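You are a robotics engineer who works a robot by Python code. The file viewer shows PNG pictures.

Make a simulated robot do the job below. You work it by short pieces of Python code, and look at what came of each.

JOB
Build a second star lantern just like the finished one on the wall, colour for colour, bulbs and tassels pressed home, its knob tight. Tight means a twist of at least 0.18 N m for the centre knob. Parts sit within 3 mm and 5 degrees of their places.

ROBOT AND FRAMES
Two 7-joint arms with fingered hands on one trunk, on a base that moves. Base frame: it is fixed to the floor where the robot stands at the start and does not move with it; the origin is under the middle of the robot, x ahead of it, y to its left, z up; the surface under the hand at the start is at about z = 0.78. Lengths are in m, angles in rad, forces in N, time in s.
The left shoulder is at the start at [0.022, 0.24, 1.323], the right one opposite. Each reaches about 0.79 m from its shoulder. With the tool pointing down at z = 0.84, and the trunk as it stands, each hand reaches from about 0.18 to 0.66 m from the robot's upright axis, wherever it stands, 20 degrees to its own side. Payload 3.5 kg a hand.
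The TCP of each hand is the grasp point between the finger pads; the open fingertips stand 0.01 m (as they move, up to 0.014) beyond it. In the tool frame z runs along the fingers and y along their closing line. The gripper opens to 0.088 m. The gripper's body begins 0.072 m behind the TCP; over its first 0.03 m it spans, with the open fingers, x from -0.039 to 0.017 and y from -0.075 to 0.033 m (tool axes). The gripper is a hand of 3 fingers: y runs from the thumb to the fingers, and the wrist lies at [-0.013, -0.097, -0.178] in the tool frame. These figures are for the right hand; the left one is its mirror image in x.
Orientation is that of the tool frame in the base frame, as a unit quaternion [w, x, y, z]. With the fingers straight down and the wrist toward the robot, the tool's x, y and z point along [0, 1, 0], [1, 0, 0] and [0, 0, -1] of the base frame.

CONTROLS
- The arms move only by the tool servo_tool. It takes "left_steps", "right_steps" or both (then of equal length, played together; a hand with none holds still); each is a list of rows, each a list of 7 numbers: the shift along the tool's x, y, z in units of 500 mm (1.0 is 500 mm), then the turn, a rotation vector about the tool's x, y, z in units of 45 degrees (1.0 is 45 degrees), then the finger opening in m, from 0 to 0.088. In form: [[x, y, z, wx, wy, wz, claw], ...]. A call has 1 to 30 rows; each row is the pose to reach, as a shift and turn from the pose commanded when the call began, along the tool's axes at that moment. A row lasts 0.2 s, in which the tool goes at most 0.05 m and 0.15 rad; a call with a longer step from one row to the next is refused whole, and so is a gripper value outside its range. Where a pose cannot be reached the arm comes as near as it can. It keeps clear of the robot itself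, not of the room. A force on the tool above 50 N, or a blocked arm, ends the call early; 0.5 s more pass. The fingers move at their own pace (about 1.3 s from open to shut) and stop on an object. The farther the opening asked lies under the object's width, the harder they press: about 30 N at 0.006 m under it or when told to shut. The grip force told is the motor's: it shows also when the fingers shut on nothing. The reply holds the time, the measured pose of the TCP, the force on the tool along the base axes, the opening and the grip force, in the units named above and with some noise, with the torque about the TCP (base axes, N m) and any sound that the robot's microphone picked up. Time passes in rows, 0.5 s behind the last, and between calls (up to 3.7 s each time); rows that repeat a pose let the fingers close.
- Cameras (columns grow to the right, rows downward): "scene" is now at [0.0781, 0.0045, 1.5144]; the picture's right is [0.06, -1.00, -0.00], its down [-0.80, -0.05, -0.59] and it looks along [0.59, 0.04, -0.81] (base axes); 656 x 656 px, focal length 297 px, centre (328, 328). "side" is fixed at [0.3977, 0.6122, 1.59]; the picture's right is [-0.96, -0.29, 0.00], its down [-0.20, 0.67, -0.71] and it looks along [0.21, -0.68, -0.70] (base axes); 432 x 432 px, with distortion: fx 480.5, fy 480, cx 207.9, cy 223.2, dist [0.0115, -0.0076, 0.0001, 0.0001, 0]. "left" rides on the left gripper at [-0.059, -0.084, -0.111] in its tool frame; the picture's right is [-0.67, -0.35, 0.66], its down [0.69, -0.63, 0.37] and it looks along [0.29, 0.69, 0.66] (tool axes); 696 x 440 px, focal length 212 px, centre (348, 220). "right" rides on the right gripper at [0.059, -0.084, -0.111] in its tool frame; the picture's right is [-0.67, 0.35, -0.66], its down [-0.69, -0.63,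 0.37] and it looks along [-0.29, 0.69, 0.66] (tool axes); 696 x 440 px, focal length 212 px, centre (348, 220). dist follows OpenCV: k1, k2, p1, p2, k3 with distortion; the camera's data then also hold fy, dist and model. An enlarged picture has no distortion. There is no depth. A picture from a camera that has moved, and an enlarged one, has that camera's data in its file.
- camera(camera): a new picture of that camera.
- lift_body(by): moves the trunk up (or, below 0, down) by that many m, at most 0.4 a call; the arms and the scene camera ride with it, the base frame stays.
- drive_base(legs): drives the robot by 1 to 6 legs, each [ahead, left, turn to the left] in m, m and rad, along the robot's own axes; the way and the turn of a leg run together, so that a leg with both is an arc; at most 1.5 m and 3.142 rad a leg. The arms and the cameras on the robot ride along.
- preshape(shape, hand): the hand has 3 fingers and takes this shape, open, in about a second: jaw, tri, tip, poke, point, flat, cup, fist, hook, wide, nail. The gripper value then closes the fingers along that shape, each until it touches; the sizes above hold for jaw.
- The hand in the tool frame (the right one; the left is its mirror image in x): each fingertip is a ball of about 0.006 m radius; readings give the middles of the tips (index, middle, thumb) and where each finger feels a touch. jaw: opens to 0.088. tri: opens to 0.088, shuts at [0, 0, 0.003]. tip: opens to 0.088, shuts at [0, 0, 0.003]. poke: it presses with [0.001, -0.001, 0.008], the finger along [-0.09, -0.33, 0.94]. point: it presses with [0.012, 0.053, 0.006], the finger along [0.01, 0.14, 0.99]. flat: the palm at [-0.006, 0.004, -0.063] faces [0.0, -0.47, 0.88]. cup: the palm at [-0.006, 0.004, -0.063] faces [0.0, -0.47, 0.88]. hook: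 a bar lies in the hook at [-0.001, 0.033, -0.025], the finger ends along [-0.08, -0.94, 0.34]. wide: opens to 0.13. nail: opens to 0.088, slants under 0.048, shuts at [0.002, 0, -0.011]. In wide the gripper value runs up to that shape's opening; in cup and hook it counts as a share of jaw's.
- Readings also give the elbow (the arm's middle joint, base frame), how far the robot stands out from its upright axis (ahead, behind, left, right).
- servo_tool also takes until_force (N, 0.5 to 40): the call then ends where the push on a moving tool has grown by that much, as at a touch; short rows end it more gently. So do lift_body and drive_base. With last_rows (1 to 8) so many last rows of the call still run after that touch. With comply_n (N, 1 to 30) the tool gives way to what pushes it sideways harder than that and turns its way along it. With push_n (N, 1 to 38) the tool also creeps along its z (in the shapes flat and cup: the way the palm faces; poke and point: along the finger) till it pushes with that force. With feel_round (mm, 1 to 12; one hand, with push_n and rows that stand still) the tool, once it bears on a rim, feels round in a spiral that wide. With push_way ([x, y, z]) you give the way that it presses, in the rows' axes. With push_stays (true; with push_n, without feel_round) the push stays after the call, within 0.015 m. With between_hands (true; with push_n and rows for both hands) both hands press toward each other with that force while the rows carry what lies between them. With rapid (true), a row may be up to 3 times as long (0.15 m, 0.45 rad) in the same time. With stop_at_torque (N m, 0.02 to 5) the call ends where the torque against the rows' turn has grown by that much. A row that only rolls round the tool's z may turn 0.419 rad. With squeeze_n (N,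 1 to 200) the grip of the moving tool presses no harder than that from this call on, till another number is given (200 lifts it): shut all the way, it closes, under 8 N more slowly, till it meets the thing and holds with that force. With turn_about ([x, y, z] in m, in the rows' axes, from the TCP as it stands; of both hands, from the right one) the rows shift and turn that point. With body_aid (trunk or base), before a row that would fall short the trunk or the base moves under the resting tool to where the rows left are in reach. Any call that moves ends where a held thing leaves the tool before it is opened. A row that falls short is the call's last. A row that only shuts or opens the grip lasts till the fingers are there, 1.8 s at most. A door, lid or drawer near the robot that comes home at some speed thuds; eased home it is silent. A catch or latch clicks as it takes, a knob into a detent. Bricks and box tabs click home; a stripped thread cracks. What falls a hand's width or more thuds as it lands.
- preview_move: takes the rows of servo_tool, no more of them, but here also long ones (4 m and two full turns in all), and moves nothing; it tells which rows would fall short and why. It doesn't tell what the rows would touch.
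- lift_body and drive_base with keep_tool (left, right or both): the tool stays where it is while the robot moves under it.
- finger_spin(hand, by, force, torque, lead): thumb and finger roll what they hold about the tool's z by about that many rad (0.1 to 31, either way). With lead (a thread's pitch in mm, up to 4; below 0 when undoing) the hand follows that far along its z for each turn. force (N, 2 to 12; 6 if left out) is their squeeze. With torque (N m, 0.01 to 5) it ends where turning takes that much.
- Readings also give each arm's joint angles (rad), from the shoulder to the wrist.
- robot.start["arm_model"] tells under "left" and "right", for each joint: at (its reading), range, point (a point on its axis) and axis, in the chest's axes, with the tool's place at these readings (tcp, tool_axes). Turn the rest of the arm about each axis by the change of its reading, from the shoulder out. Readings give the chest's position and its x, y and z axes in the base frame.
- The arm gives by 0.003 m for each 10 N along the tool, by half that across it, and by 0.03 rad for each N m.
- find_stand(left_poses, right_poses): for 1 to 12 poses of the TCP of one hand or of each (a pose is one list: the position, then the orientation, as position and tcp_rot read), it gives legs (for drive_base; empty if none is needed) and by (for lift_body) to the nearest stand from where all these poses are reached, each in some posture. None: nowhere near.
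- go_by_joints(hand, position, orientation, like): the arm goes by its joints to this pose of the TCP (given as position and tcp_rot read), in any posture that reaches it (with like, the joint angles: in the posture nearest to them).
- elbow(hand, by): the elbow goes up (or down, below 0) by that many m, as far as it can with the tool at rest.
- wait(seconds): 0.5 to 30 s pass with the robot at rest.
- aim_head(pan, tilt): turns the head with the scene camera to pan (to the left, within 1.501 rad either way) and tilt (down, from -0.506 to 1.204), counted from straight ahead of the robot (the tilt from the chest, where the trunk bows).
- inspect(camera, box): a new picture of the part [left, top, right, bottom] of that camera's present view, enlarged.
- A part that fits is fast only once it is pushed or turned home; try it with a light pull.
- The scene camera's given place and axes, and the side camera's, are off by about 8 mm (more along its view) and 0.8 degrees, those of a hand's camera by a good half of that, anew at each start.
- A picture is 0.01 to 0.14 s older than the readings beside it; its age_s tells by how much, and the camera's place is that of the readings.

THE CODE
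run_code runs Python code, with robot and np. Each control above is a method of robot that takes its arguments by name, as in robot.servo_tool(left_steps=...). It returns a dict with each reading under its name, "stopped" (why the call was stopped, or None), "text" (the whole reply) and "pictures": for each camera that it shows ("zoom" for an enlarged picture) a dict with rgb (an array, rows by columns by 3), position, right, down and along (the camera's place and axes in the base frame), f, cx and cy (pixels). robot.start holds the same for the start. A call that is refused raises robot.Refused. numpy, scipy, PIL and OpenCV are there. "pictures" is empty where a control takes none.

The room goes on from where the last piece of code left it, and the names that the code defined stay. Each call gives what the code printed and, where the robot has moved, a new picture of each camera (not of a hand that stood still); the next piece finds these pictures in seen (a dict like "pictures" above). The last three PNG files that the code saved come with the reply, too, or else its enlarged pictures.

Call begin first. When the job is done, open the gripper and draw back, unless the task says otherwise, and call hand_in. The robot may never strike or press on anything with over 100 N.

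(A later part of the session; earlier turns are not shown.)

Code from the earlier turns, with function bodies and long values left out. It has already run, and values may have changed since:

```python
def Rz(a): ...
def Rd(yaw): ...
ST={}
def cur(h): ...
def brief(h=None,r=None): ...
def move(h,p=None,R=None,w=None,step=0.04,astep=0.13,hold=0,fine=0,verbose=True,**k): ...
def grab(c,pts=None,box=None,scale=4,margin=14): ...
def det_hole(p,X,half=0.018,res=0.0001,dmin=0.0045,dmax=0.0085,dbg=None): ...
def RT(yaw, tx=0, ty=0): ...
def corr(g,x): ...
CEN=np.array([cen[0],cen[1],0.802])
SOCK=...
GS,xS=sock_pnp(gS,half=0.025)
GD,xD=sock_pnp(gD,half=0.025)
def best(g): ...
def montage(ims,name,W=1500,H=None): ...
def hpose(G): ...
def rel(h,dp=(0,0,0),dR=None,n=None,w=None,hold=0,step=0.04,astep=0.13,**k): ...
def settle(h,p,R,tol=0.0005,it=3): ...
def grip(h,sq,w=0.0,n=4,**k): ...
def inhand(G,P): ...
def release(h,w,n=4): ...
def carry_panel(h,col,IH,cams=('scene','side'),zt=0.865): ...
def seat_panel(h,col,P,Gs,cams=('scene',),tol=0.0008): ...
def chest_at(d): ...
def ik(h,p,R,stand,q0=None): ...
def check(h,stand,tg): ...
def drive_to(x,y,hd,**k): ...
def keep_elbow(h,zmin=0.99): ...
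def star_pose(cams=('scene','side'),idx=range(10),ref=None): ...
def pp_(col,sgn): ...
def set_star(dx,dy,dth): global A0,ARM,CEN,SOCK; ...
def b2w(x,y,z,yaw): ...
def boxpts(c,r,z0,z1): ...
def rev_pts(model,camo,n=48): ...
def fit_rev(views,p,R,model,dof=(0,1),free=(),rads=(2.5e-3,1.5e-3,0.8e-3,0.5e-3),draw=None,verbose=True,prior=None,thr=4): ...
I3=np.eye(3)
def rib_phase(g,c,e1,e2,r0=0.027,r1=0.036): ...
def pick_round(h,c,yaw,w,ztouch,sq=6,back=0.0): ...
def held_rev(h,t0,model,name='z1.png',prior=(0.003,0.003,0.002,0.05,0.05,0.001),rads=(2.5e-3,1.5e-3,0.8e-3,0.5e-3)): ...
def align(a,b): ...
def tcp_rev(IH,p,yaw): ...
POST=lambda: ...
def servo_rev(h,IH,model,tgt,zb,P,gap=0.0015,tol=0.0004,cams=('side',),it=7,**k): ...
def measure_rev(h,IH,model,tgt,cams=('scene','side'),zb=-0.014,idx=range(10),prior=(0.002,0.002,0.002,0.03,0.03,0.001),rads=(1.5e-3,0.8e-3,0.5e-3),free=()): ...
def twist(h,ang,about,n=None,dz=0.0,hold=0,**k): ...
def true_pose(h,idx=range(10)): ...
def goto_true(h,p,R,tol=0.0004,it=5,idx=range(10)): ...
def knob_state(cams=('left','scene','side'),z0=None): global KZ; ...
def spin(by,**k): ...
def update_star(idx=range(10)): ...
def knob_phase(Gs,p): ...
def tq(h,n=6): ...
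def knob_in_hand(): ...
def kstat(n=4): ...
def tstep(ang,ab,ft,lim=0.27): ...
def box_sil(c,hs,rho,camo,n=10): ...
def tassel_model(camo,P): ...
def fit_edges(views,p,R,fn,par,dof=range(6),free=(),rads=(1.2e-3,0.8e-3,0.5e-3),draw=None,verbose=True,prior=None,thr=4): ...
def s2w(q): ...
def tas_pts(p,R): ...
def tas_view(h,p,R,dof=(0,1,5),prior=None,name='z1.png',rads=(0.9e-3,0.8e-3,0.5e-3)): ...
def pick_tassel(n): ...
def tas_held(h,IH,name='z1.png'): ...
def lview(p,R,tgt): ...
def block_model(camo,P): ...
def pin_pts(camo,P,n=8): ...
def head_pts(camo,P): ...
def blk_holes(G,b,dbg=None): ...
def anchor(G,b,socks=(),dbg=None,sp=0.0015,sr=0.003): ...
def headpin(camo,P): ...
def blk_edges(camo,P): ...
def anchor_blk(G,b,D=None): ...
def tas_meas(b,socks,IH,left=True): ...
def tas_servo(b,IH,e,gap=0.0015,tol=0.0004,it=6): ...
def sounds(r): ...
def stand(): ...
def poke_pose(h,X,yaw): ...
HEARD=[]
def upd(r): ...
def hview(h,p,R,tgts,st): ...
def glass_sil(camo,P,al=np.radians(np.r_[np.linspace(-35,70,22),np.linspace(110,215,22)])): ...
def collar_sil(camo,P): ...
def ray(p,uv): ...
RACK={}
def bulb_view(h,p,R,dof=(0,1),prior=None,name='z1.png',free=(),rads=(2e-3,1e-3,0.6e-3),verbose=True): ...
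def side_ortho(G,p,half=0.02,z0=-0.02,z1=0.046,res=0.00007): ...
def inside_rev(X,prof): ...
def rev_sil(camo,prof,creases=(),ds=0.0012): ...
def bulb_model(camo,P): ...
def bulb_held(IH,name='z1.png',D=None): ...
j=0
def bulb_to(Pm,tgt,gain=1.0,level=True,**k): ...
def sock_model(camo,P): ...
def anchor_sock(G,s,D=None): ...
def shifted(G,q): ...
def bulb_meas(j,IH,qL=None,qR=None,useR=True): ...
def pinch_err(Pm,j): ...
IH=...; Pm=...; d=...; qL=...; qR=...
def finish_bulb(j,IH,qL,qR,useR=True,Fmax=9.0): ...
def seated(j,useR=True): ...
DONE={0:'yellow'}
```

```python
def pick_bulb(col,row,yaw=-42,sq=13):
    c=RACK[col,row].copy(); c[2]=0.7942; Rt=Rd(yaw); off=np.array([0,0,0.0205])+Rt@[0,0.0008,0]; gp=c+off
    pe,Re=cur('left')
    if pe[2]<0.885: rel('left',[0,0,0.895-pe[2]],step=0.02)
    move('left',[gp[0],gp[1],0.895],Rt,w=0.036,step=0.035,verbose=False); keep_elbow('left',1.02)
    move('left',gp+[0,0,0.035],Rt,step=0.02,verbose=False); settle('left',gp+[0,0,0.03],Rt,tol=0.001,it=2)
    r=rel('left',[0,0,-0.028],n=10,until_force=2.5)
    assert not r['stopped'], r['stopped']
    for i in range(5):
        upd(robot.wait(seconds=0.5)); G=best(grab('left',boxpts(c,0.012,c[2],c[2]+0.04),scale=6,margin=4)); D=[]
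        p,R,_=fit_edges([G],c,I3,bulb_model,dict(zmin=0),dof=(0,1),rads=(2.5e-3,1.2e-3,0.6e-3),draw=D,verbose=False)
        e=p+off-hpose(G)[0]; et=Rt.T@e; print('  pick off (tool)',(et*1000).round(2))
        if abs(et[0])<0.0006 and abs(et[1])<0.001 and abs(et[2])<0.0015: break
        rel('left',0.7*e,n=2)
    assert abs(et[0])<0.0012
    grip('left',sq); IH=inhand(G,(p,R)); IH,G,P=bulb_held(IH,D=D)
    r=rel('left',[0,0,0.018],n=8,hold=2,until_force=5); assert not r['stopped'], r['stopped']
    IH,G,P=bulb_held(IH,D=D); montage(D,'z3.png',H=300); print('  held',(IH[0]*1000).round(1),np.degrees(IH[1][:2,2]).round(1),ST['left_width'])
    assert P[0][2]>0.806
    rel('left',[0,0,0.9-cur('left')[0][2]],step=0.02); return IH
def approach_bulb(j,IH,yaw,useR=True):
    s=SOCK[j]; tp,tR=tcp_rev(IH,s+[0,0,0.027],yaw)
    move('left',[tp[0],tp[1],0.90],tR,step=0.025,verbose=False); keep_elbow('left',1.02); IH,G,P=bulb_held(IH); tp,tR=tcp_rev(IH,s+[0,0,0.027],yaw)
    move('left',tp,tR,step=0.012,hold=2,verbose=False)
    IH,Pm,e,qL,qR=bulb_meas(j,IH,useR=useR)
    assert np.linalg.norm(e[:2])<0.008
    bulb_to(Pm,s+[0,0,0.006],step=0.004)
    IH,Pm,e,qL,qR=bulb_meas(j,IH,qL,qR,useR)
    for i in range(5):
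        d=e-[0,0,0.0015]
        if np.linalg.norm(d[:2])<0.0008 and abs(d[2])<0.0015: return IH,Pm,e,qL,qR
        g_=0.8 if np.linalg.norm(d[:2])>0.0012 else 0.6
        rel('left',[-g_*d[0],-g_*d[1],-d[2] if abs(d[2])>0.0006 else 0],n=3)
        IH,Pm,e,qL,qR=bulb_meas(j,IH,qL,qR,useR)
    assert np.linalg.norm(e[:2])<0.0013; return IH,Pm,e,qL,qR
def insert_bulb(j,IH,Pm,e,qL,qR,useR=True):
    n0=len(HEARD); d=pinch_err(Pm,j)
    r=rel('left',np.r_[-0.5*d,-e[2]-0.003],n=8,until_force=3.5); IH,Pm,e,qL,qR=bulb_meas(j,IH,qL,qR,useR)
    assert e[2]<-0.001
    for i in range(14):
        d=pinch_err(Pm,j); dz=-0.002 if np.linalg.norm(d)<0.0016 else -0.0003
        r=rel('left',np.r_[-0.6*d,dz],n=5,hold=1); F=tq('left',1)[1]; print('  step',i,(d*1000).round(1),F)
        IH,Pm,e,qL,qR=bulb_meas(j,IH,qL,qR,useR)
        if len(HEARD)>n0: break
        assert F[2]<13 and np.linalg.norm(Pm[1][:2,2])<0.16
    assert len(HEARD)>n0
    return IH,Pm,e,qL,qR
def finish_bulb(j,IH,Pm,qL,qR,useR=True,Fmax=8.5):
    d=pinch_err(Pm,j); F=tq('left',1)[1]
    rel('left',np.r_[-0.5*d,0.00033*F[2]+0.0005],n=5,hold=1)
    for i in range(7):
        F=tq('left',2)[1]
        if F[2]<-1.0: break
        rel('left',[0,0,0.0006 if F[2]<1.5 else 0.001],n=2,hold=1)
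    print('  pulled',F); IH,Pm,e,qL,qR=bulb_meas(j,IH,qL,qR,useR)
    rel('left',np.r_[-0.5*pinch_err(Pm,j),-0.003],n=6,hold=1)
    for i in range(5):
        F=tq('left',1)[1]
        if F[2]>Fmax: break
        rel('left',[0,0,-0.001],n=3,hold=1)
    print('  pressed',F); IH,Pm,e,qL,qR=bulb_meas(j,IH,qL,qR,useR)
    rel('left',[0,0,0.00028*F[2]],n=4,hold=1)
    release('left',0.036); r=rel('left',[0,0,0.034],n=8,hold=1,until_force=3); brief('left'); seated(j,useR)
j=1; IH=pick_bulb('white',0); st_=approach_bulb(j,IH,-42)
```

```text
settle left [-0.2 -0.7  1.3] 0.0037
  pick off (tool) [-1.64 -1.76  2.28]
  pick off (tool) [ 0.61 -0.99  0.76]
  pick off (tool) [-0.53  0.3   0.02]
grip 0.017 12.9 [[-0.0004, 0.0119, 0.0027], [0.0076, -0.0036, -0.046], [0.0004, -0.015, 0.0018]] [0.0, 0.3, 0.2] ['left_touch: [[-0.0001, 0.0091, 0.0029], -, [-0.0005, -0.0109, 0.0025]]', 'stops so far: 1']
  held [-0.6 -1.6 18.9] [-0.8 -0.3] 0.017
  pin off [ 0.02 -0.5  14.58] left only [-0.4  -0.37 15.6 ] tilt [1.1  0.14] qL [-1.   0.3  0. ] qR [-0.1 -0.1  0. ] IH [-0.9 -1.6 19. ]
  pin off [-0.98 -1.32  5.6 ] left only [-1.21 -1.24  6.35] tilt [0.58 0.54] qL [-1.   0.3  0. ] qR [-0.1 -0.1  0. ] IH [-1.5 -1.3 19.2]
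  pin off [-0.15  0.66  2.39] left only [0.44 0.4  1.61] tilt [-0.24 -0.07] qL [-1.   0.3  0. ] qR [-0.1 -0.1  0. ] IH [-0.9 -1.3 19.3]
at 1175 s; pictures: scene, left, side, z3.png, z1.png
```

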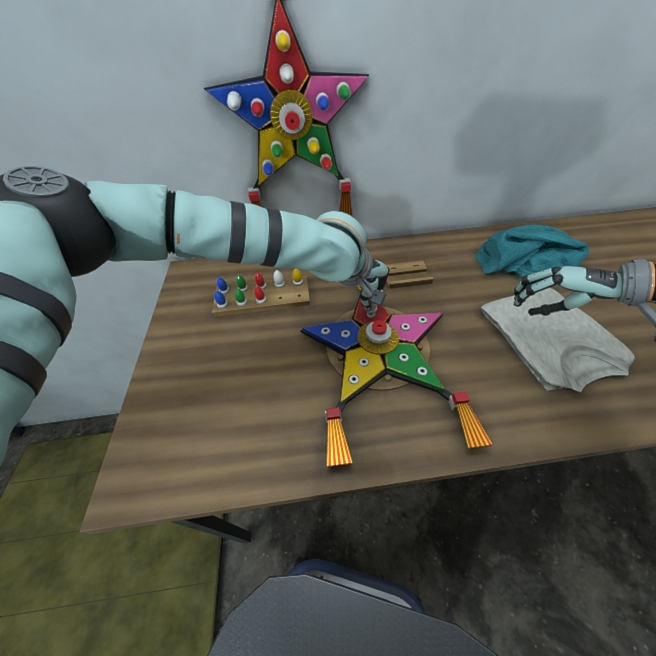

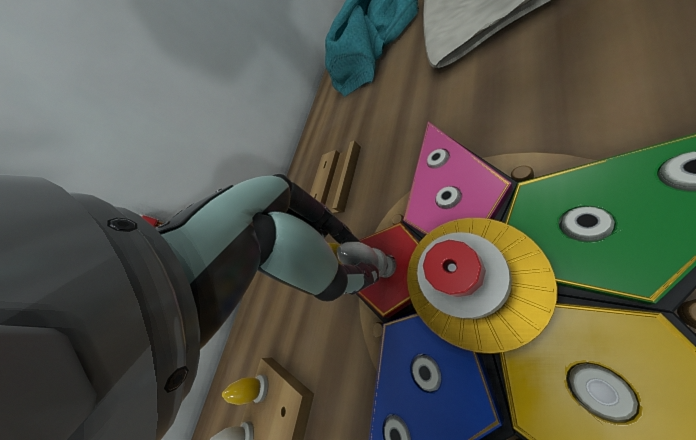

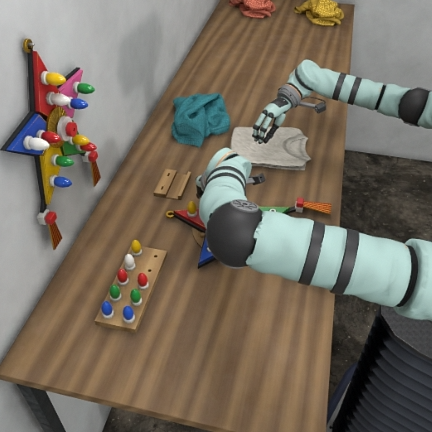

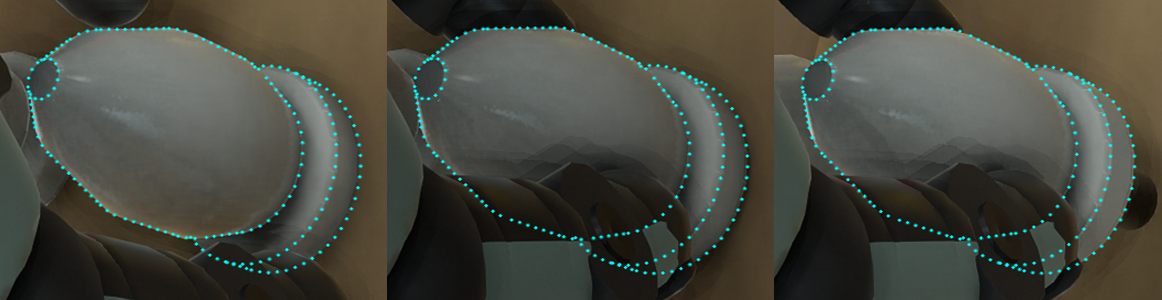

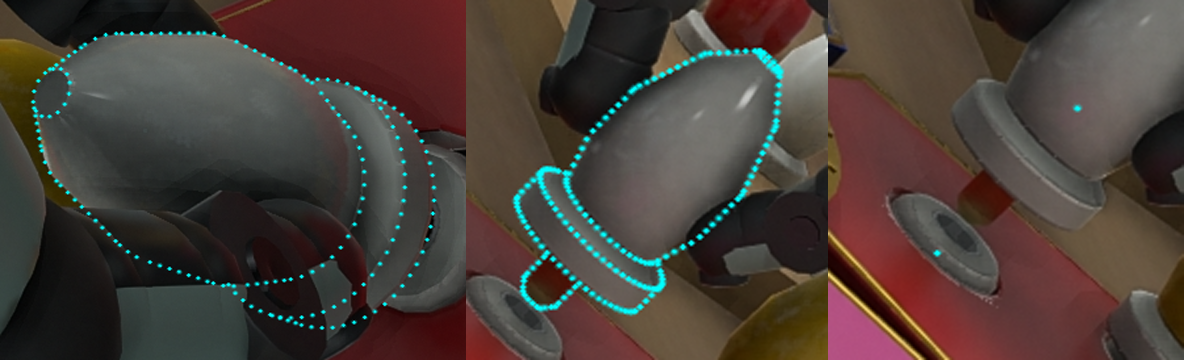

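```python
st_=insert_bulb(j,*st_); IH,Pm,e,qL,qR=st_; finish_bulb(j,IH,Pm,qL,qR); DONE[j]='white'
```

```text
pin off [ 0.    0.01 -2.56] left only [ 0.62 -0.17 -2.54] tilt [3.53 2.73] qL [-1.   0.3  0. ] qR [-0.1 -0.1  0. ] IH [-1.8 -1.1 18.9]
  step 0 [1.7 1.3] [ 0.43 -0.31  0.36]
  pin off [-0.73  0.16 -2.48] left only [ 0.06  0.05 -1.44] tilt [2.26 0.1 ] qL [-1.   0.3  0. ] qR [-0.1 -0.1  0. ] IH [-1.  -1.3 19. ]
  step 1 [0.3 0.2] [0.16 0.23 3.26]
  pin off [-0.    0.35 -4.02] left only [ 0.2   0.26 -4.32] tilt [-0.85 -1.79] qL [-1.   0.3  0. ] qR [-0.1 -0.1  0. ] IH [-0.8 -1.3 18.7]
  step 2 [-0.4 -0.5] [-0.38  0.5   4.96]
  pin off [-0.24 -0.16 -4.6 ] left only [-0.11 -0.3  -4.37] tilt [-0.11 -1.8 ] qL [-1.   0.3  0. ] qR [-0.1 -0.1  0. ] IH [-0.9 -1.7 18.3]
  step 3 [-0.3 -1. ] [ 0.93 -0.87  7.  ]
  pin off [-0.51 -0.46 -5.68] left only [ 0.02 -0.78 -6.19] tilt [-1.07 -0.36] qL [-1.   0.3  0. ] qR [-0.1 -0.1  0. ] IH [-0.9 -0.9 18.3]
  step 4 [-1.  -0.6] [ 1.19 -1.11  5.9 ]
  pin off [-0.19 -0.1  -7.94] left only [-0.15 -0.18 -7.55] tilt [0.39 0.66] qL [-1.   0.3  0. ] qR [-0.1 -0.1  0. ] IH [-1.3 -1.  18.3]
   >> ['heard: snap']
  step 5 [-0.   0.2] [-0.43 -0.86  6.76]
  pin off [-0.69 -0.74 -9.49] left only [-0.57 -0.82 -8.96] tilt [1.33 1.04] qL [-1.   0.3  0. ] qR [-0.1 -0.1  0. ] IH [-1.7 -1.2 18.1]
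  pulled [-0.1   -0.135 -2.82 ]
  pin off [-0.13  0.16 -9.26] left only [ 0.03  0.02 -9.14] tilt [0.82 0.36] qL [-1.   0.3  0. ] qR [-0.1 -0.1  0. ] IH [-1.4 -1.5 19.4]
  pressed [-0.7   1.07  9.26]
  pin off [ 0.29  1.2  -9.88] left only [  0.81   0.97 -10.48] tilt [-0.21 -0.32] qL [-1.   0.3  0. ] qR [-0.1 -0.1  0. ] IH [-0.8 -1.3 18.2]
open 0.0363 [-0.4, -0.1, 0.7]
left p [ 0.6346 -0.1754  0.8531] rpy [ -0.2  -0.4 -42.2] F [-0.5, -0.4, -0.5] w 0.0363 g 0.0 elb [0.485, 0.1634, 1.1253] stop None
seated L [ 0.63  1.9  -0.01] [-0.43 -0.03]
seated R [-0.    1.03 -0.5 ] [ 0.05 -0.44]
at 1212 s; pictures: scene, left, side, z1.png, z2.png
```

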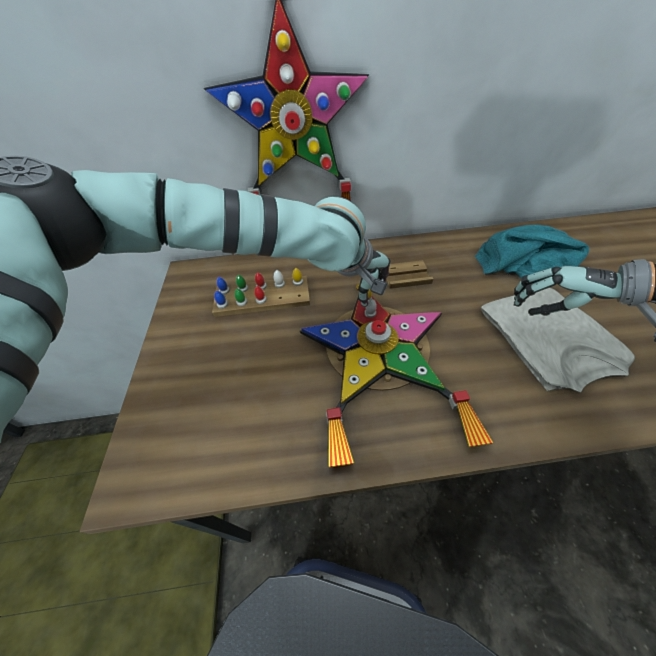

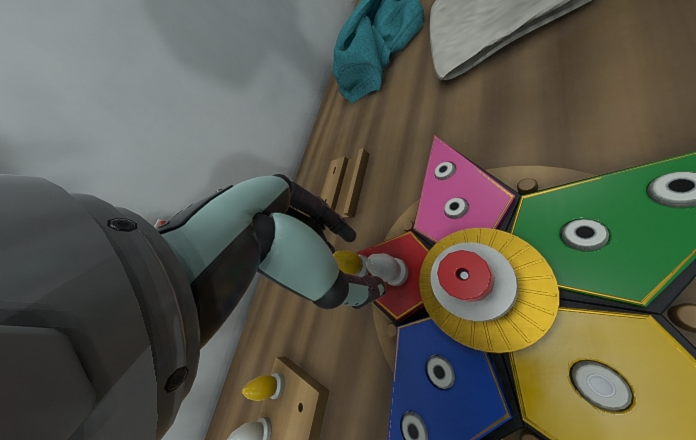

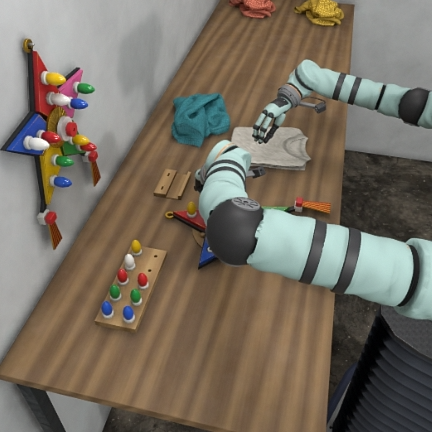

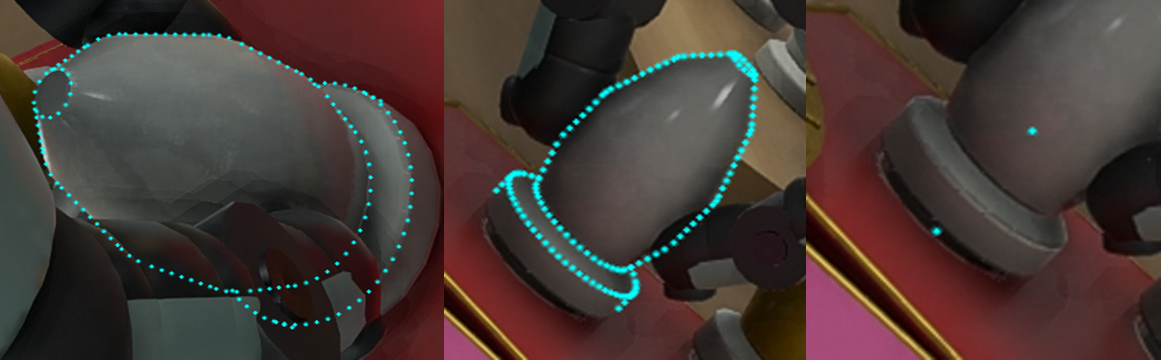

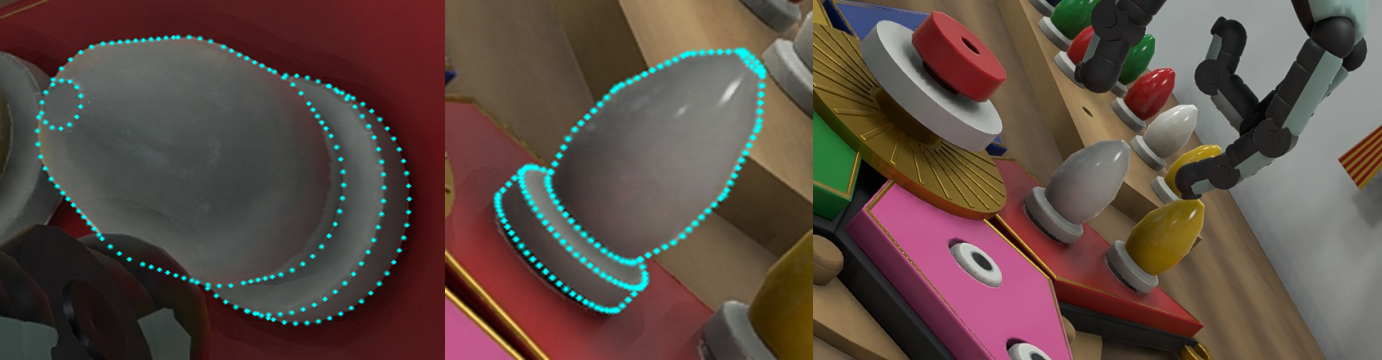

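```python
def refresh_star(cams=('scene','side')):
    free=[k for k in range(10) if k not in DONE]
    for c in cams:
        G=corr(grab(c,SOCK[free],margin=10,scale=5),xS if c=='scene' else xD); A=[];B=[]
        for k in free:
            d=det_hole(G,SOCK[k],half=0.014)
            if d is not None and np.linalg.norm(d[1]-SOCK[k])<0.006: A.append(SOCK[k]-CEN);B.append(d[1]-CEN)
        if len(A)<3: continue
        A=np.array(A)[:,:2];B=np.array(B)[:,:2]; a=A-A.mean(0);b_=B-B.mean(0); th=np.arctan2((a[:,0]*b_[:,1]-a[:,1]*b_[:,0]).sum(),(a*b_).sum()); t=B.mean(0)-Rz(np.degrees(th))[:2,:2]@A.mean(0)
        print('star',c,len(A),(t*1000).round(2),round(np.degrees(th),2)); set_star(t[0],t[1],np.degrees(th)); return
def do_bulb(j,col,row,yaw,useR=True):
    IH=pick_bulb(col,row); refresh_star(); s_=approach_bulb(j,IH,yaw,useR); globals()['st_']=s_
    s_=insert_bulb(j,*s_,useR=useR); globals()['st_']=s_; IH,Pm,e,qL,qR=s_; finish_bulb(j,IH,Pm,qL,qR,useR); DONE[j]=col
do_bulb(3,'green',0,-30)
```

```text
settle left [-0.6  0.9 -0.2] 0.0076
  pick off (tool) [1.4  1.23 4.2 ]
  pick off (tool) [0.11 0.28 1.69]
  pick off (tool) [-0.5   0.28 -0.8 ]
grip 0.017 12.8 [[-0.0009, 0.0122, 0.0036], [0.0068, -0.0028, -0.0449], [-0.0004, -0.0151, 0.0025]] [-0.8, 0.2, 0.2] ['left_touch: [[0.0006, 0.0086, 0.0031], -, [-0.0005, -0.01, 0.0025]]', 'stops so far: 1']
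  held [-0.3 -1.3 19.2] [-0.2  1.5] 0.0164
star scene 8 [0.5  0.56] 0.87
  pin off [-0.53  3.23 15.99] left only [-0.14  3.11 15.59] tilt [-0.04 -0.16] qL [-0.9 -1.1  0. ] qR [-1. -1.  0.] IH [-0.  -1.4 19.4]
  pin off [ 0.53 -1.01  4.81] left only [ 0.73 -1.21  4.77] tilt [ 0.07 -0.31] qL [-0.9 -1.1  0. ] qR [-1. -1.  0.] IH [-0.  -1.4 19.5]
  pin off [0.14 0.33 1.29] left only [-0.21  0.39  1.83] tilt [0.37 0.17] qL [-0.9 -1.1  0. ] qR [-1. -1.  0.] IH [ 0.1 -1.3 19.8]
  pin off [ 0.75  0.94 -2.01] left only [ 0.52  1.16 -2.28] tilt [-1.39 -2.06] qL [-0.9 -1.1  0. ] qR [-1. -1.  0.] IH [ 0.9 -1.5 19.4]
  step 0 [ 0.1 -0. ] [ 0.67 -0.61  2.85]
  pin off [ 1.08  1.59 -3.81] left only [ 0.95  1.62 -3.72] tilt [-1.93 -1.41] qL [-0.9 -1.1  0. ] qR [-1. -1.  0.] IH [ 0.8 -1.  19.3]
  step 1 [0.2 0.9] [-0.17  0.25  3.53]
  pin off [ 0.01  0.15 -4.42] left only [ 0.17  0.38 -5.26] tilt [-2.66 -2.75] qL [-0.9 -1.1  0. ] qR [-1. -1.  0.] IH [ 1.3 -1.2 19.3]
  step 2 [-1.2 -1.1] [ 0.98 -0.65  3.79]
  pin off [ 0.97  1.56 -5.18] left only [ 0.79  1.56 -4.83] tilt [-1.16 -0.52] qL [-0.9 -1.1  0. ] qR [-1. -1.  0.] IH [ 0.5 -0.8 19.2]
  step 3 [0.4 1.3] [ 0.17 -0.17  5.3 ]
  pin off [ 0.67  1.08 -5.39] left only [ 0.78  0.99 -5.42] tilt [-1.41 -2.83] qL [-0.9 -1.1  0. ] qR [-1. -1.  0.] IH [ 1.3 -0.9 19.3]
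  step 4 [ 0.  -0.3] [0.46 0.16 7.39]
  pin off [-0.38  0.56 -5.75] left only [ 1.24  0.38 -6.06] tilt [-0.99 -4.29] qL [-0.9 -1.1  0. ] qR [-1. -1.  0.] IH [ 1.9 -1.  18.6]
  step 5 [-0.8 -1.5] [ 0.66 -0.94  5.96]
  pin off [ 0.49  1.07 -6.9 ] left only [ 0.    1.23 -6.37] tilt [-2.51  0.08] qL [-0.9 -1.1  0. ] qR [-1. -1.  0.] IH [ 0.3 -0.9 18.9]
   >> ['heard: snap']
  step 6 [-0.7  1.1] [-1.47  1.28  5.81]
  pin off [  1.42   1.72 -11.32] left only [  0.29   2.01 -10.33] tilt [-1.61 -2.61] qL [-0.9 -1.1  0. ] qR [-1. -1.  0.] IH [ 1.  -2.1 19.1]
  pulled [-0.03   1.095 -2.98 ]
  pin off [ 1.58  0.15 -8.54] left only [ 1.66  0.08 -8.61] tilt [-1.03 -2.68] qL [-0.9 -1.1  0. ] qR [-1. -1.  0.] IH [ 0.1 -1.5 20.1]
  pressed [ 0.24 -1.01  7.45]
  pin off [ -0.22  -0.58 -10.51] left only [  1.16  -0.16 -10.  ] tilt [0.7  0.47] qL [-0.9 -1.1  0. ] qR [-1. -1.  0.] IH [ 0.1 -0.8 18.4]
open 0.035 [0.3, 0.1, 0.2]
left p [ 0.6065 -0.276   0.8509] rpy [ -0.7  -0.9 -29.9] F [0.3, 0.0, -0.5] w 0.035 g 0.0 elb [0.4707, 0.0567, 1.1216] stop None
seated L [-2.21 -1.52  2.91] [-4.01 -2.07]
seated R [ 0.05 -0.05 -0.7 ] [ 0.12 -0.29]
at 1283 s; pictures: scene, left, side, z3.png, z1.png, z2.png
```

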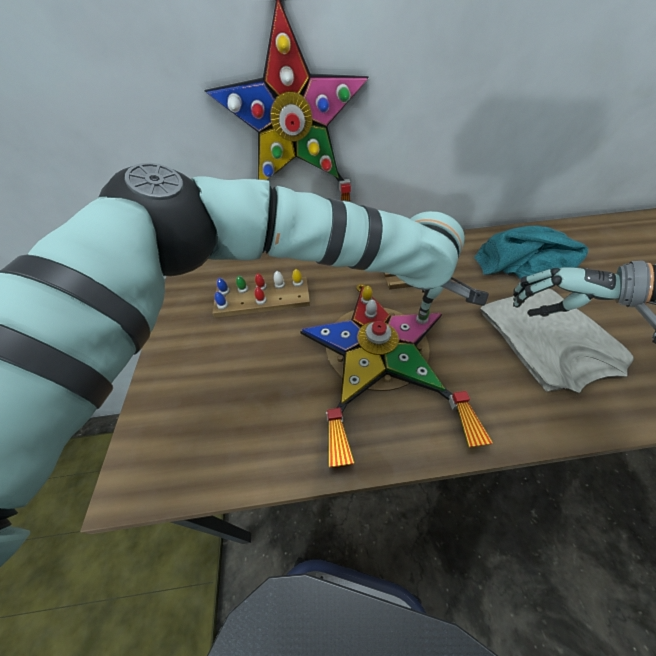

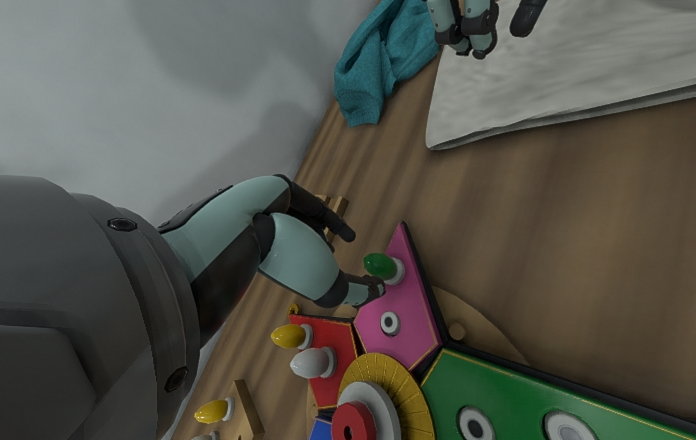

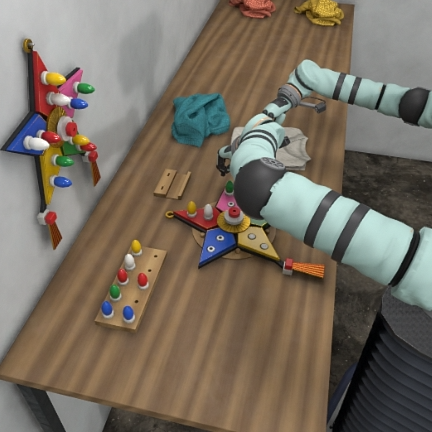

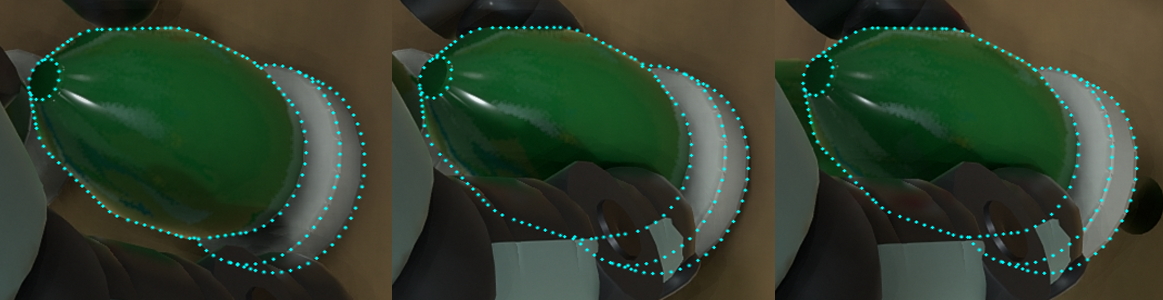

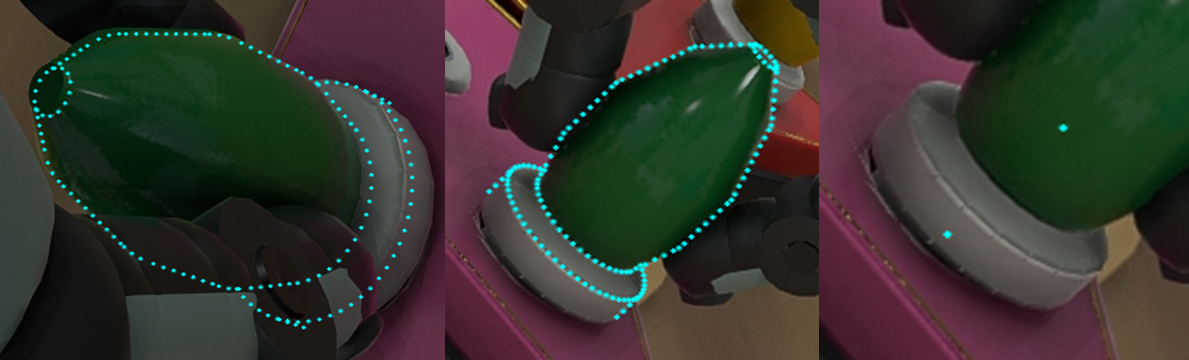

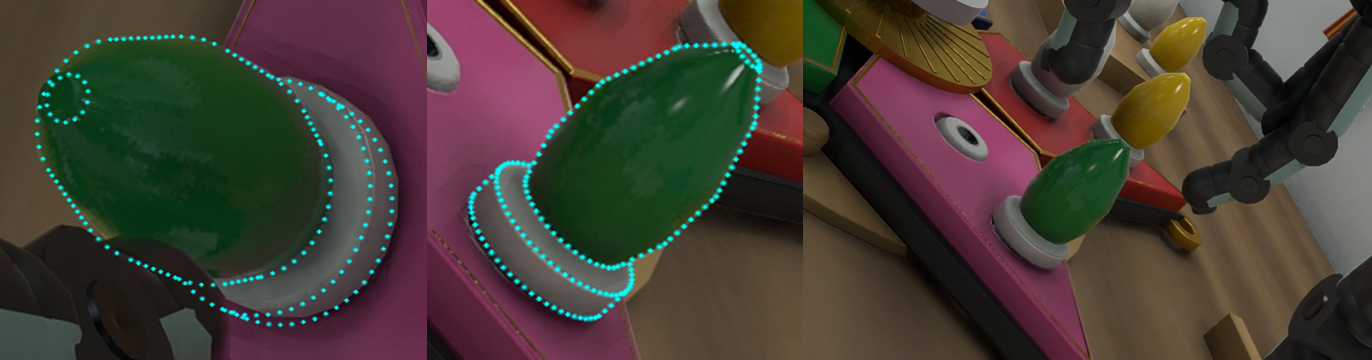

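```python
def finish_bulb(j,IH,Pm,qL,qR,useR=True,Fmax=8.5):
    d=pinch_err(Pm,j); F=tq('left',1)[1]
    rel('left',[0,0,0.00033*F[2]+0.0003],n=5,hold=1)
    for i in range(9):
        F=tq('left',2)[1]
        if F[2]<-0.8: break
        rel('left',[0,0,0.0004 if F[2]<2 else 0.0008],n=2,hold=1)
    print('  pulled',F); IH,Pm,e,qL,qR=bulb_meas(j,IH,qL,qR,useR)
    rel('left',[0,0,-0.003],n=6,hold=1)
    for i in range(6):
        F=tq('left',1)[1]
        if F[2]>Fmax: break
        rel('left',[0,0,-0.001],n=3,hold=1)
    F=tq('left',1)[1]; print('  pressed',F); IH,Pm,e,qL,qR=bulb_meas(j,IH,qL,qR,useR)
    rel('left',[0,0,0.00028*F[2]],n=4,hold=1)
    release('left',0.036); r=rel('left',[0,0,0.034],n=8,hold=1,until_force=3); brief('left'); seated(j,useR)
do_bulb(2,'blue',0,-25)
```

```text
settle left [ 0.   0.4 -0. ] 0.0028
  pick off (tool) [ 0.67 -1.12  1.99]
  pick off (tool) [ 0.19  0.6  -0.17]
grip 0.0154 13.3 [[0.0002, 0.0123, 0.0036], [0.0082, -0.003, -0.0458], [0.0002, -0.0164, 0.0018]] [-0.2, -0.4, -0.1] ['left_touch: [[-0.0001, 0.0091, 0.0033], -, [0.0001, -0.0113, 0.002]]', 'stops so far: 1']
  held [-0.8 -1.9 18.6] [-0.3 -0.9] 0.015
star scene 7 [ 0.2  -1.29] -0.1
move err 0.0042 0.008 left p [ 0.5988 -0.2398  0.8981] rpy [ -0.5   0.9 -24.7] F [-0.3, -0.4, 0.4] w 0.0143 g 13.1 elb [0.4713, 0.0873, 1.1647] stop None
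  pin off [-0.59 -2.   16.69] left only [-0.4  -2.   16.48] tilt [ 1.08 -0.09] qL [-0.6 -0.   0. ] qR [-0.4  0.3  0. ] IH [-0.5 -1.8 19.1]
  pin off [0.36 0.81 6.99] left only [0.33 0.56 7.49] tilt [ 0.44 -0.58] qL [-0.6 -0.   0. ] qR [-0.4  0.3  0. ] IH [-0.5 -1.7 19.3]
  pin off [0.25 0.74 1.05] left only [0.62 0.72 0.76] tilt [ 0.19 -0.  ] qL [-0.6 -0.   0. ] qR [-0.4  0.3  0. ] IH [-0.8 -1.7 19.3]
  pin off [-0.28 -0.42 -2.87] left only [-0.44 -0.34 -2.64] tilt [-1.21  1.81] qL [-0.6 -0.   0. ] qR [-0.4  0.3  0. ] IH [-1.3 -1.2 18.8]
  step 0 [-0.8  0.4] [ 0.27 -0.59  3.08]
  pin off [ 0.23  0.7  -4.21] left only [ 0.65  0.6  -3.73] tilt [-1.18 -1.01] qL [-0.6 -0.   0. ] qR [-0.4  0.3  0. ] IH [-0.8 -1.1 19.4]
  step 1 [-0.3  0.2] [-0.72  0.29  5.48]
  pin off [ 0.11  0.35 -5.15] left only [ 0.13  0.38 -4.83] tilt [-1.05 -2.01] qL [-0.6 -0.   0. ] qR [-0.4  0.3  0. ] IH [-0.4 -1.6 19. ]
  step 2 [-0.4 -0.6] [-0.1  -0.69  7.19]
  pin off [-0.14 -0.58 -5.41] left only [ 0.29 -0.64 -6.17] tilt [-1.92  1.32] qL [-0.6 -0.   0. ] qR [-0.4  0.3  0. ] IH [-1.5 -1.6 18.2]
   >> ['heard: snap']
  step 3 [-1.  0.] [-1.85 -0.09  5.59]
  pin off [-0.2  -0.64 -9.23] left only [-0.53 -0.57 -8.6 ] tilt [0.32 1.49] qL [-0.6 -0.   0. ] qR [-0.4  0.3  0. ] IH [-2.  -2.5 17.7]
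  pulled [-0.365 -0.27  -3.   ]
  pin off [ 0.32  0.28 -8.96] left only [ 0.56  0.22 -8.85] tilt [-0.37  1.62] qL [-0.6 -0.   0. ] qR [-0.4  0.3  0. ] IH [-0.5 -2.4 18.7]
  pressed [0.17 0.87 9.39]
  pin off [  0.67   0.47 -10.27] left only [ 0.61  0.4  -9.49] tilt [-0.99 -0.26] qL [-0.6 -0.   0. ] qR [-0.4  0.3  0. ] IH [-1.4 -2.5 16.2]
open 0.035 [0.0, 1.9, 0.5]
left p [ 0.5967 -0.2373  0.8523] rpy [ -0.1  -1.2 -25.2] F [0.3, 0.3, 0.4] w 0.035 g 0.2 elb [0.4784, 0.0854, 1.1307] stop None
seated L [ 0.67 -0.28  0.17] [-0.49  0.05]
seated R [ 0.42 -0.37 -0.78] [-0.94 -1.73]
at 1344 s; pictures: scene, left, side, z3.png, z1.png, z2.png
```

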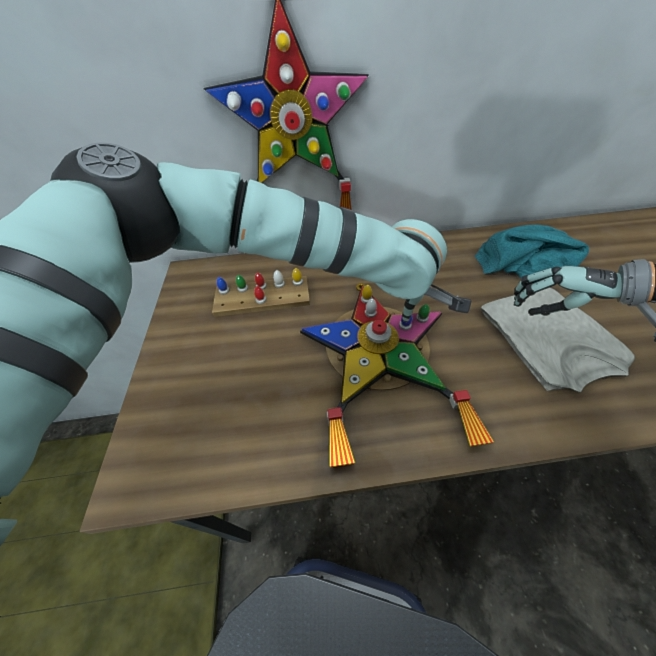

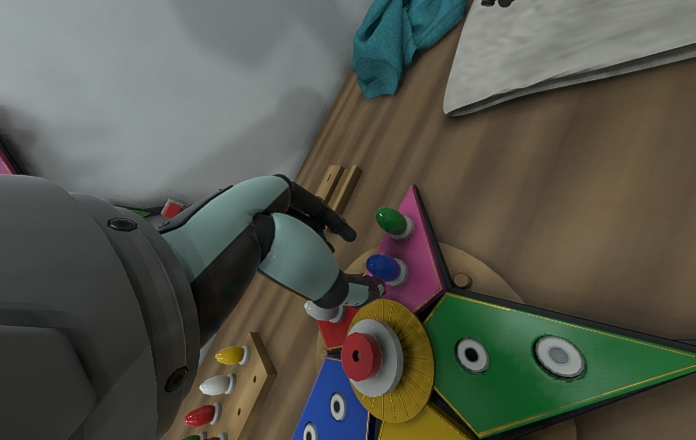

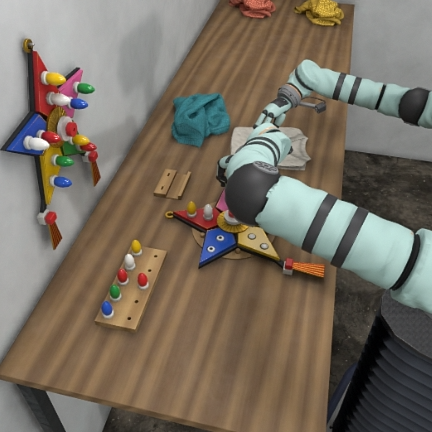

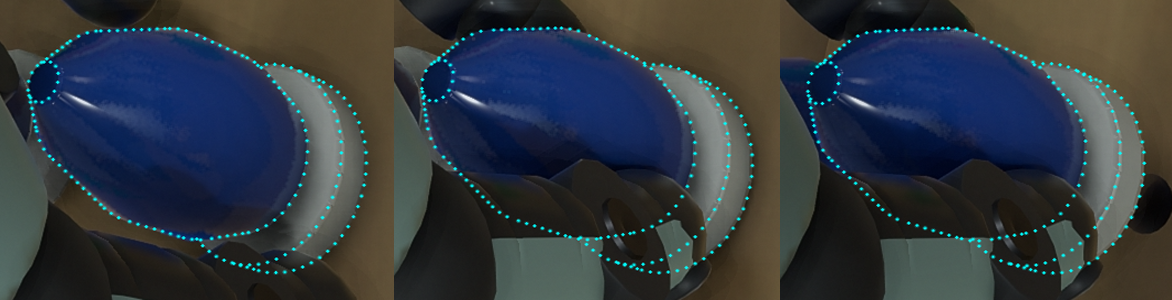

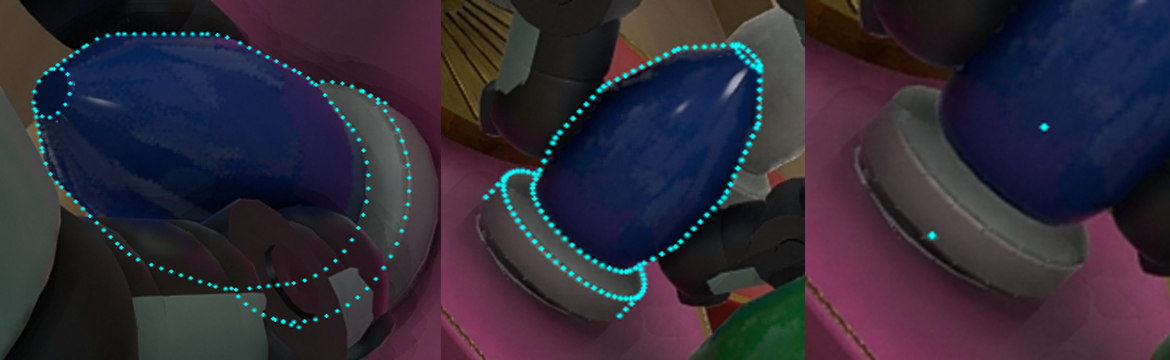

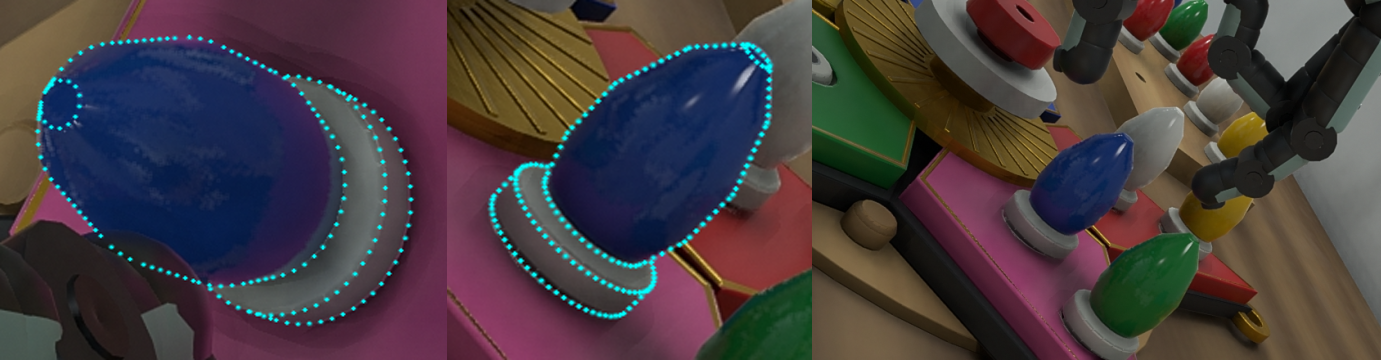

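```python
rel('left',[0,0,0.045],step=0.02); move('left',[0.70,0.04,0.90],Rd(-42),step=0.035)
for p,a in [([0.50,-0.33,0.88],(30,-30,0)),([0.49,-0.34,0.88],(35,-35,0)),([0.47,-0.34,0.88],(45,-35,0))]:
    print(p,a); hview('right',p,RT(*a),SOCK[8:],stand())
```

```text
move err 0.0028 0.005 left p [0.7013 0.0392 0.9024] rpy [  0.2   0.2 -41.8] F [0.6, -0.1, -0.2] w 0.035 g 0.0 elb [0.4301, 0.3099, 1.1533] stop None
[0.5, -0.33, 0.88] (30, -30, 0)
cam [ 0.359 -0.343  0.934] uv [226. 144.] [232. 161.] ik 0.0000 [ 0.63  0.77 -0.3   2.    1.32 -0.97  0.14] elb [ 0.1  -0.52  0.88]
[0.49, -0.34, 0.88] (35, -35, 0)
cam [ 0.348 -0.368  0.923] uv [233. 161.] [238. 175.] ik 0.0000 [ 0.57  0.82 -0.28  1.96  1.54 -0.83 -0.16] elb [ 0.08 -0.53  0.89]
[0.47, -0.34, 0.88] (45, -35, 0)
cam [ 0.335 -0.392  0.923] uv [267. 184.] [271. 196.] ik 0.0000 [ 0.55  0.77 -0.18  1.91  1.86 -1.04 -0.39] elb [ 0.08 -0.52  0.88]
at 1348 s; pictures: scene, left, side
```

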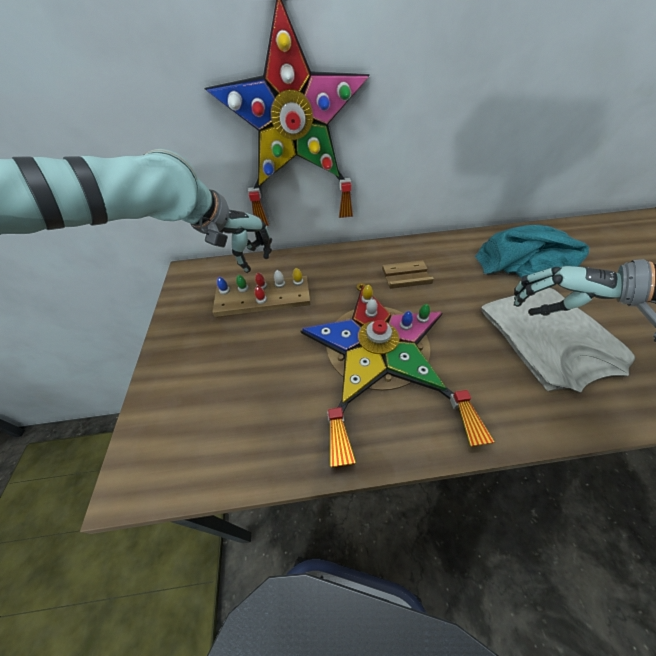

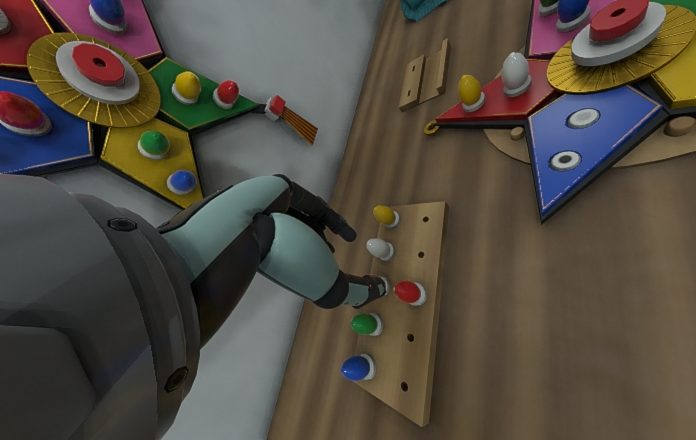

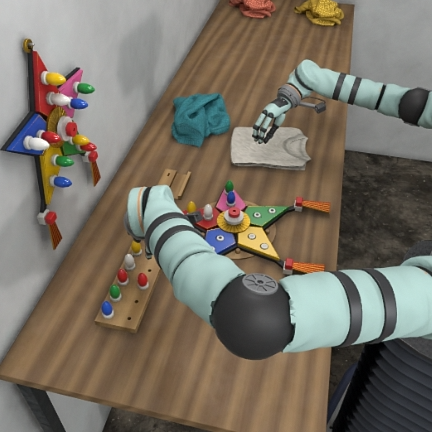

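```python
move('right',[0.53,-0.39,0.90],RT(45,-30,0),step=0.02); move('right',[0.50,-0.33,0.885],RT(30,-30,0),step=0.02,hold=2)
do_bulb(8,'red',0,-42)
```

```text
move err 0.0009 0.002 right p [ 0.5292 -0.3904  0.8998] rpy [ -0.  -30.   45.1] F [0.5, 0.7, 0.1] w 0.0194 g 0.0 elb [0.1308, -0.5712, 0.9766] stop None
move err 0.0030 0.005 right p [ 0.5009 -0.3272  0.8844] rpy [ -0.1 -29.9  30.3] F [-0.8, 0.5, 0.6] w 0.0194 g 0.1 elb [0.1115, -0.5758, 0.9813] stop None
settle left [ 0.1 -1.4  0.3] 0.0089
  pick off (tool) [-0.7   0.95  1.47]
  pick off (tool) [-0.67 -0.41 -0.89]
  pick off (tool) [0.67 0.32 1.76]
  pick off (tool) [-0.61  0.91 -0.46]
  pick off (tool) [0.43 0.76 0.7 ]
grip 0.0152 13.0 [[-0.0004, 0.0115, 0.0032], [0.0067, -0.0032, -0.0474], [0.0002, -0.017, 0.002]] [1.3, -1.2, -0.6] ['left_touch: [[0.0002, 0.0083, 0.0037], -, [-0.001, -0.0129, 0.0027]]', 'stops so far: 1']
  held [-0.3 -2.1 19.3] [ 0.2 -2.1] 0.0152
star scene 6 [0.25 0.09] 0.27
  pin off [ 2.55 -2.27 16.25] left only [ 2.75 -2.34 16.  ] tilt [ 0.83 -0.08] qL [-0.7  0.2  0. ] qR [-0.2  0.7  0. ] IH [-1.2 -1.8 20. ]
  pin off [-0.03 -1.    4.93] left only [ 0.77 -1.2   5.16] tilt [ 0.85 -0.08] qL [-0.7  0.2  0. ] qR [-0.2  0.7  0. ] IH [-1.2 -1.9 19.9]
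  pin off [-0.19  0.03  0.87] left only [ 0.06 -0.06  0.71] tilt [ 0.19 -0.22] qL [-0.7  0.2  0. ] qR [-0.2  0.7  0. ] IH [-1.2 -1.9 20. ]
  pin off [ 0.06  0.32 -2.45] left only [-0.22  0.4  -1.93] tilt [0.   0.78] qL [-0.7  0.2  0. ] qR [-0.2  0.7  0. ] IH [-1.4 -1.5 19.7]
  step 0 [0.1 0.7] [0.42 0.23 2.84]
  pin off [ 0.37  0.42 -3.96] left only [-0.35  0.66 -3.21] tilt [-1.06 -1.36] qL [-0.7  0.2  0. ] qR [-0.2  0.7  0. ] IH [-0.7 -1.9 19.4]
  step 1 [-0.1 -0.2] [-0.32 -0.1   4.57]
  pin off [ 0.33  0.38 -5.11] left only [ 0.19  0.4  -4.69] tilt [-0.33 -0.33] qL [-0.7  0.2  0. ] qR [-0.2  0.7  0. ] IH [-0.9 -2.  19.1]
  step 2 [0.2 0.2] [ 0.28 -0.43  7.15]
  pin off [ 0.4   0.48 -6.03] left only [-0.09  0.54 -4.91] tilt [-1.68 -1.63] qL [-0.7  0.2  0. ] qR [-0.2  0.7  0. ] IH [-0.5 -2.1 18.3]
  step 3 [-0.4 -0.3] [0.15 0.11 5.33]
  pin off [ 0.13  0.42 -8.36] left only [ 0.81  0.21 -7.75] tilt [-0.37 -1.53] qL [-0.7  0.2  0. ] qR [-0.2  0.7  0. ] IH [-0.7 -1.8 19.1]
   >> ['heard: snap']
  step 4 [-0.  -0.3] [ 0.09 -0.35  5.2 ]
  pin off [-0.32  0.07 -9.7 ] left only [ 0.61 -0.07 -9.03] tilt [ 1.03 -0.63] qL [-0.7  0.2  0. ] qR [-0.2  0.7  0. ] IH [-1.4 -2.2 18.2]
  pulled [ 0.695 -0.525 -1.15 ]
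  pin off [ -0.43   0.86 -10.19] left only [-0.93  1.   -8.88] tilt [1.36 0.77] qL [-0.7  0.2  0. ] qR [-0.2  0.7  0. ] IH [-1.7 -2.1 19. ]
  pressed [-1.32  0.68  9.45]
  pin off [  0.07   0.58 -11.49] left only [-0.64  0.93 -9.8 ] tilt [ 1.29 -0.07] qL [-0.7  0.2  0. ] qR [-0.2  0.7  0. ] IH [-1.1 -2.2 18.1]
open 0.0355 [0.4, -0.2, -0.3]
left p [ 0.5883 -0.1209  0.8536] rpy [  1.2  -0.4 -41.8] F [0.0, -0.4, 0.7] w 0.0355 g 0.0 elb [0.4724, 0.2182, 1.1333] stop None
seated L [-0.58  0.16  0.65] [-0.06  0.07]
seated R [ 0.65  2.13 -1.49] [ 0.05 -0.66]
at 1414 s; pictures: scene, right, left, side, z3.png, z1.png, z2.png
```

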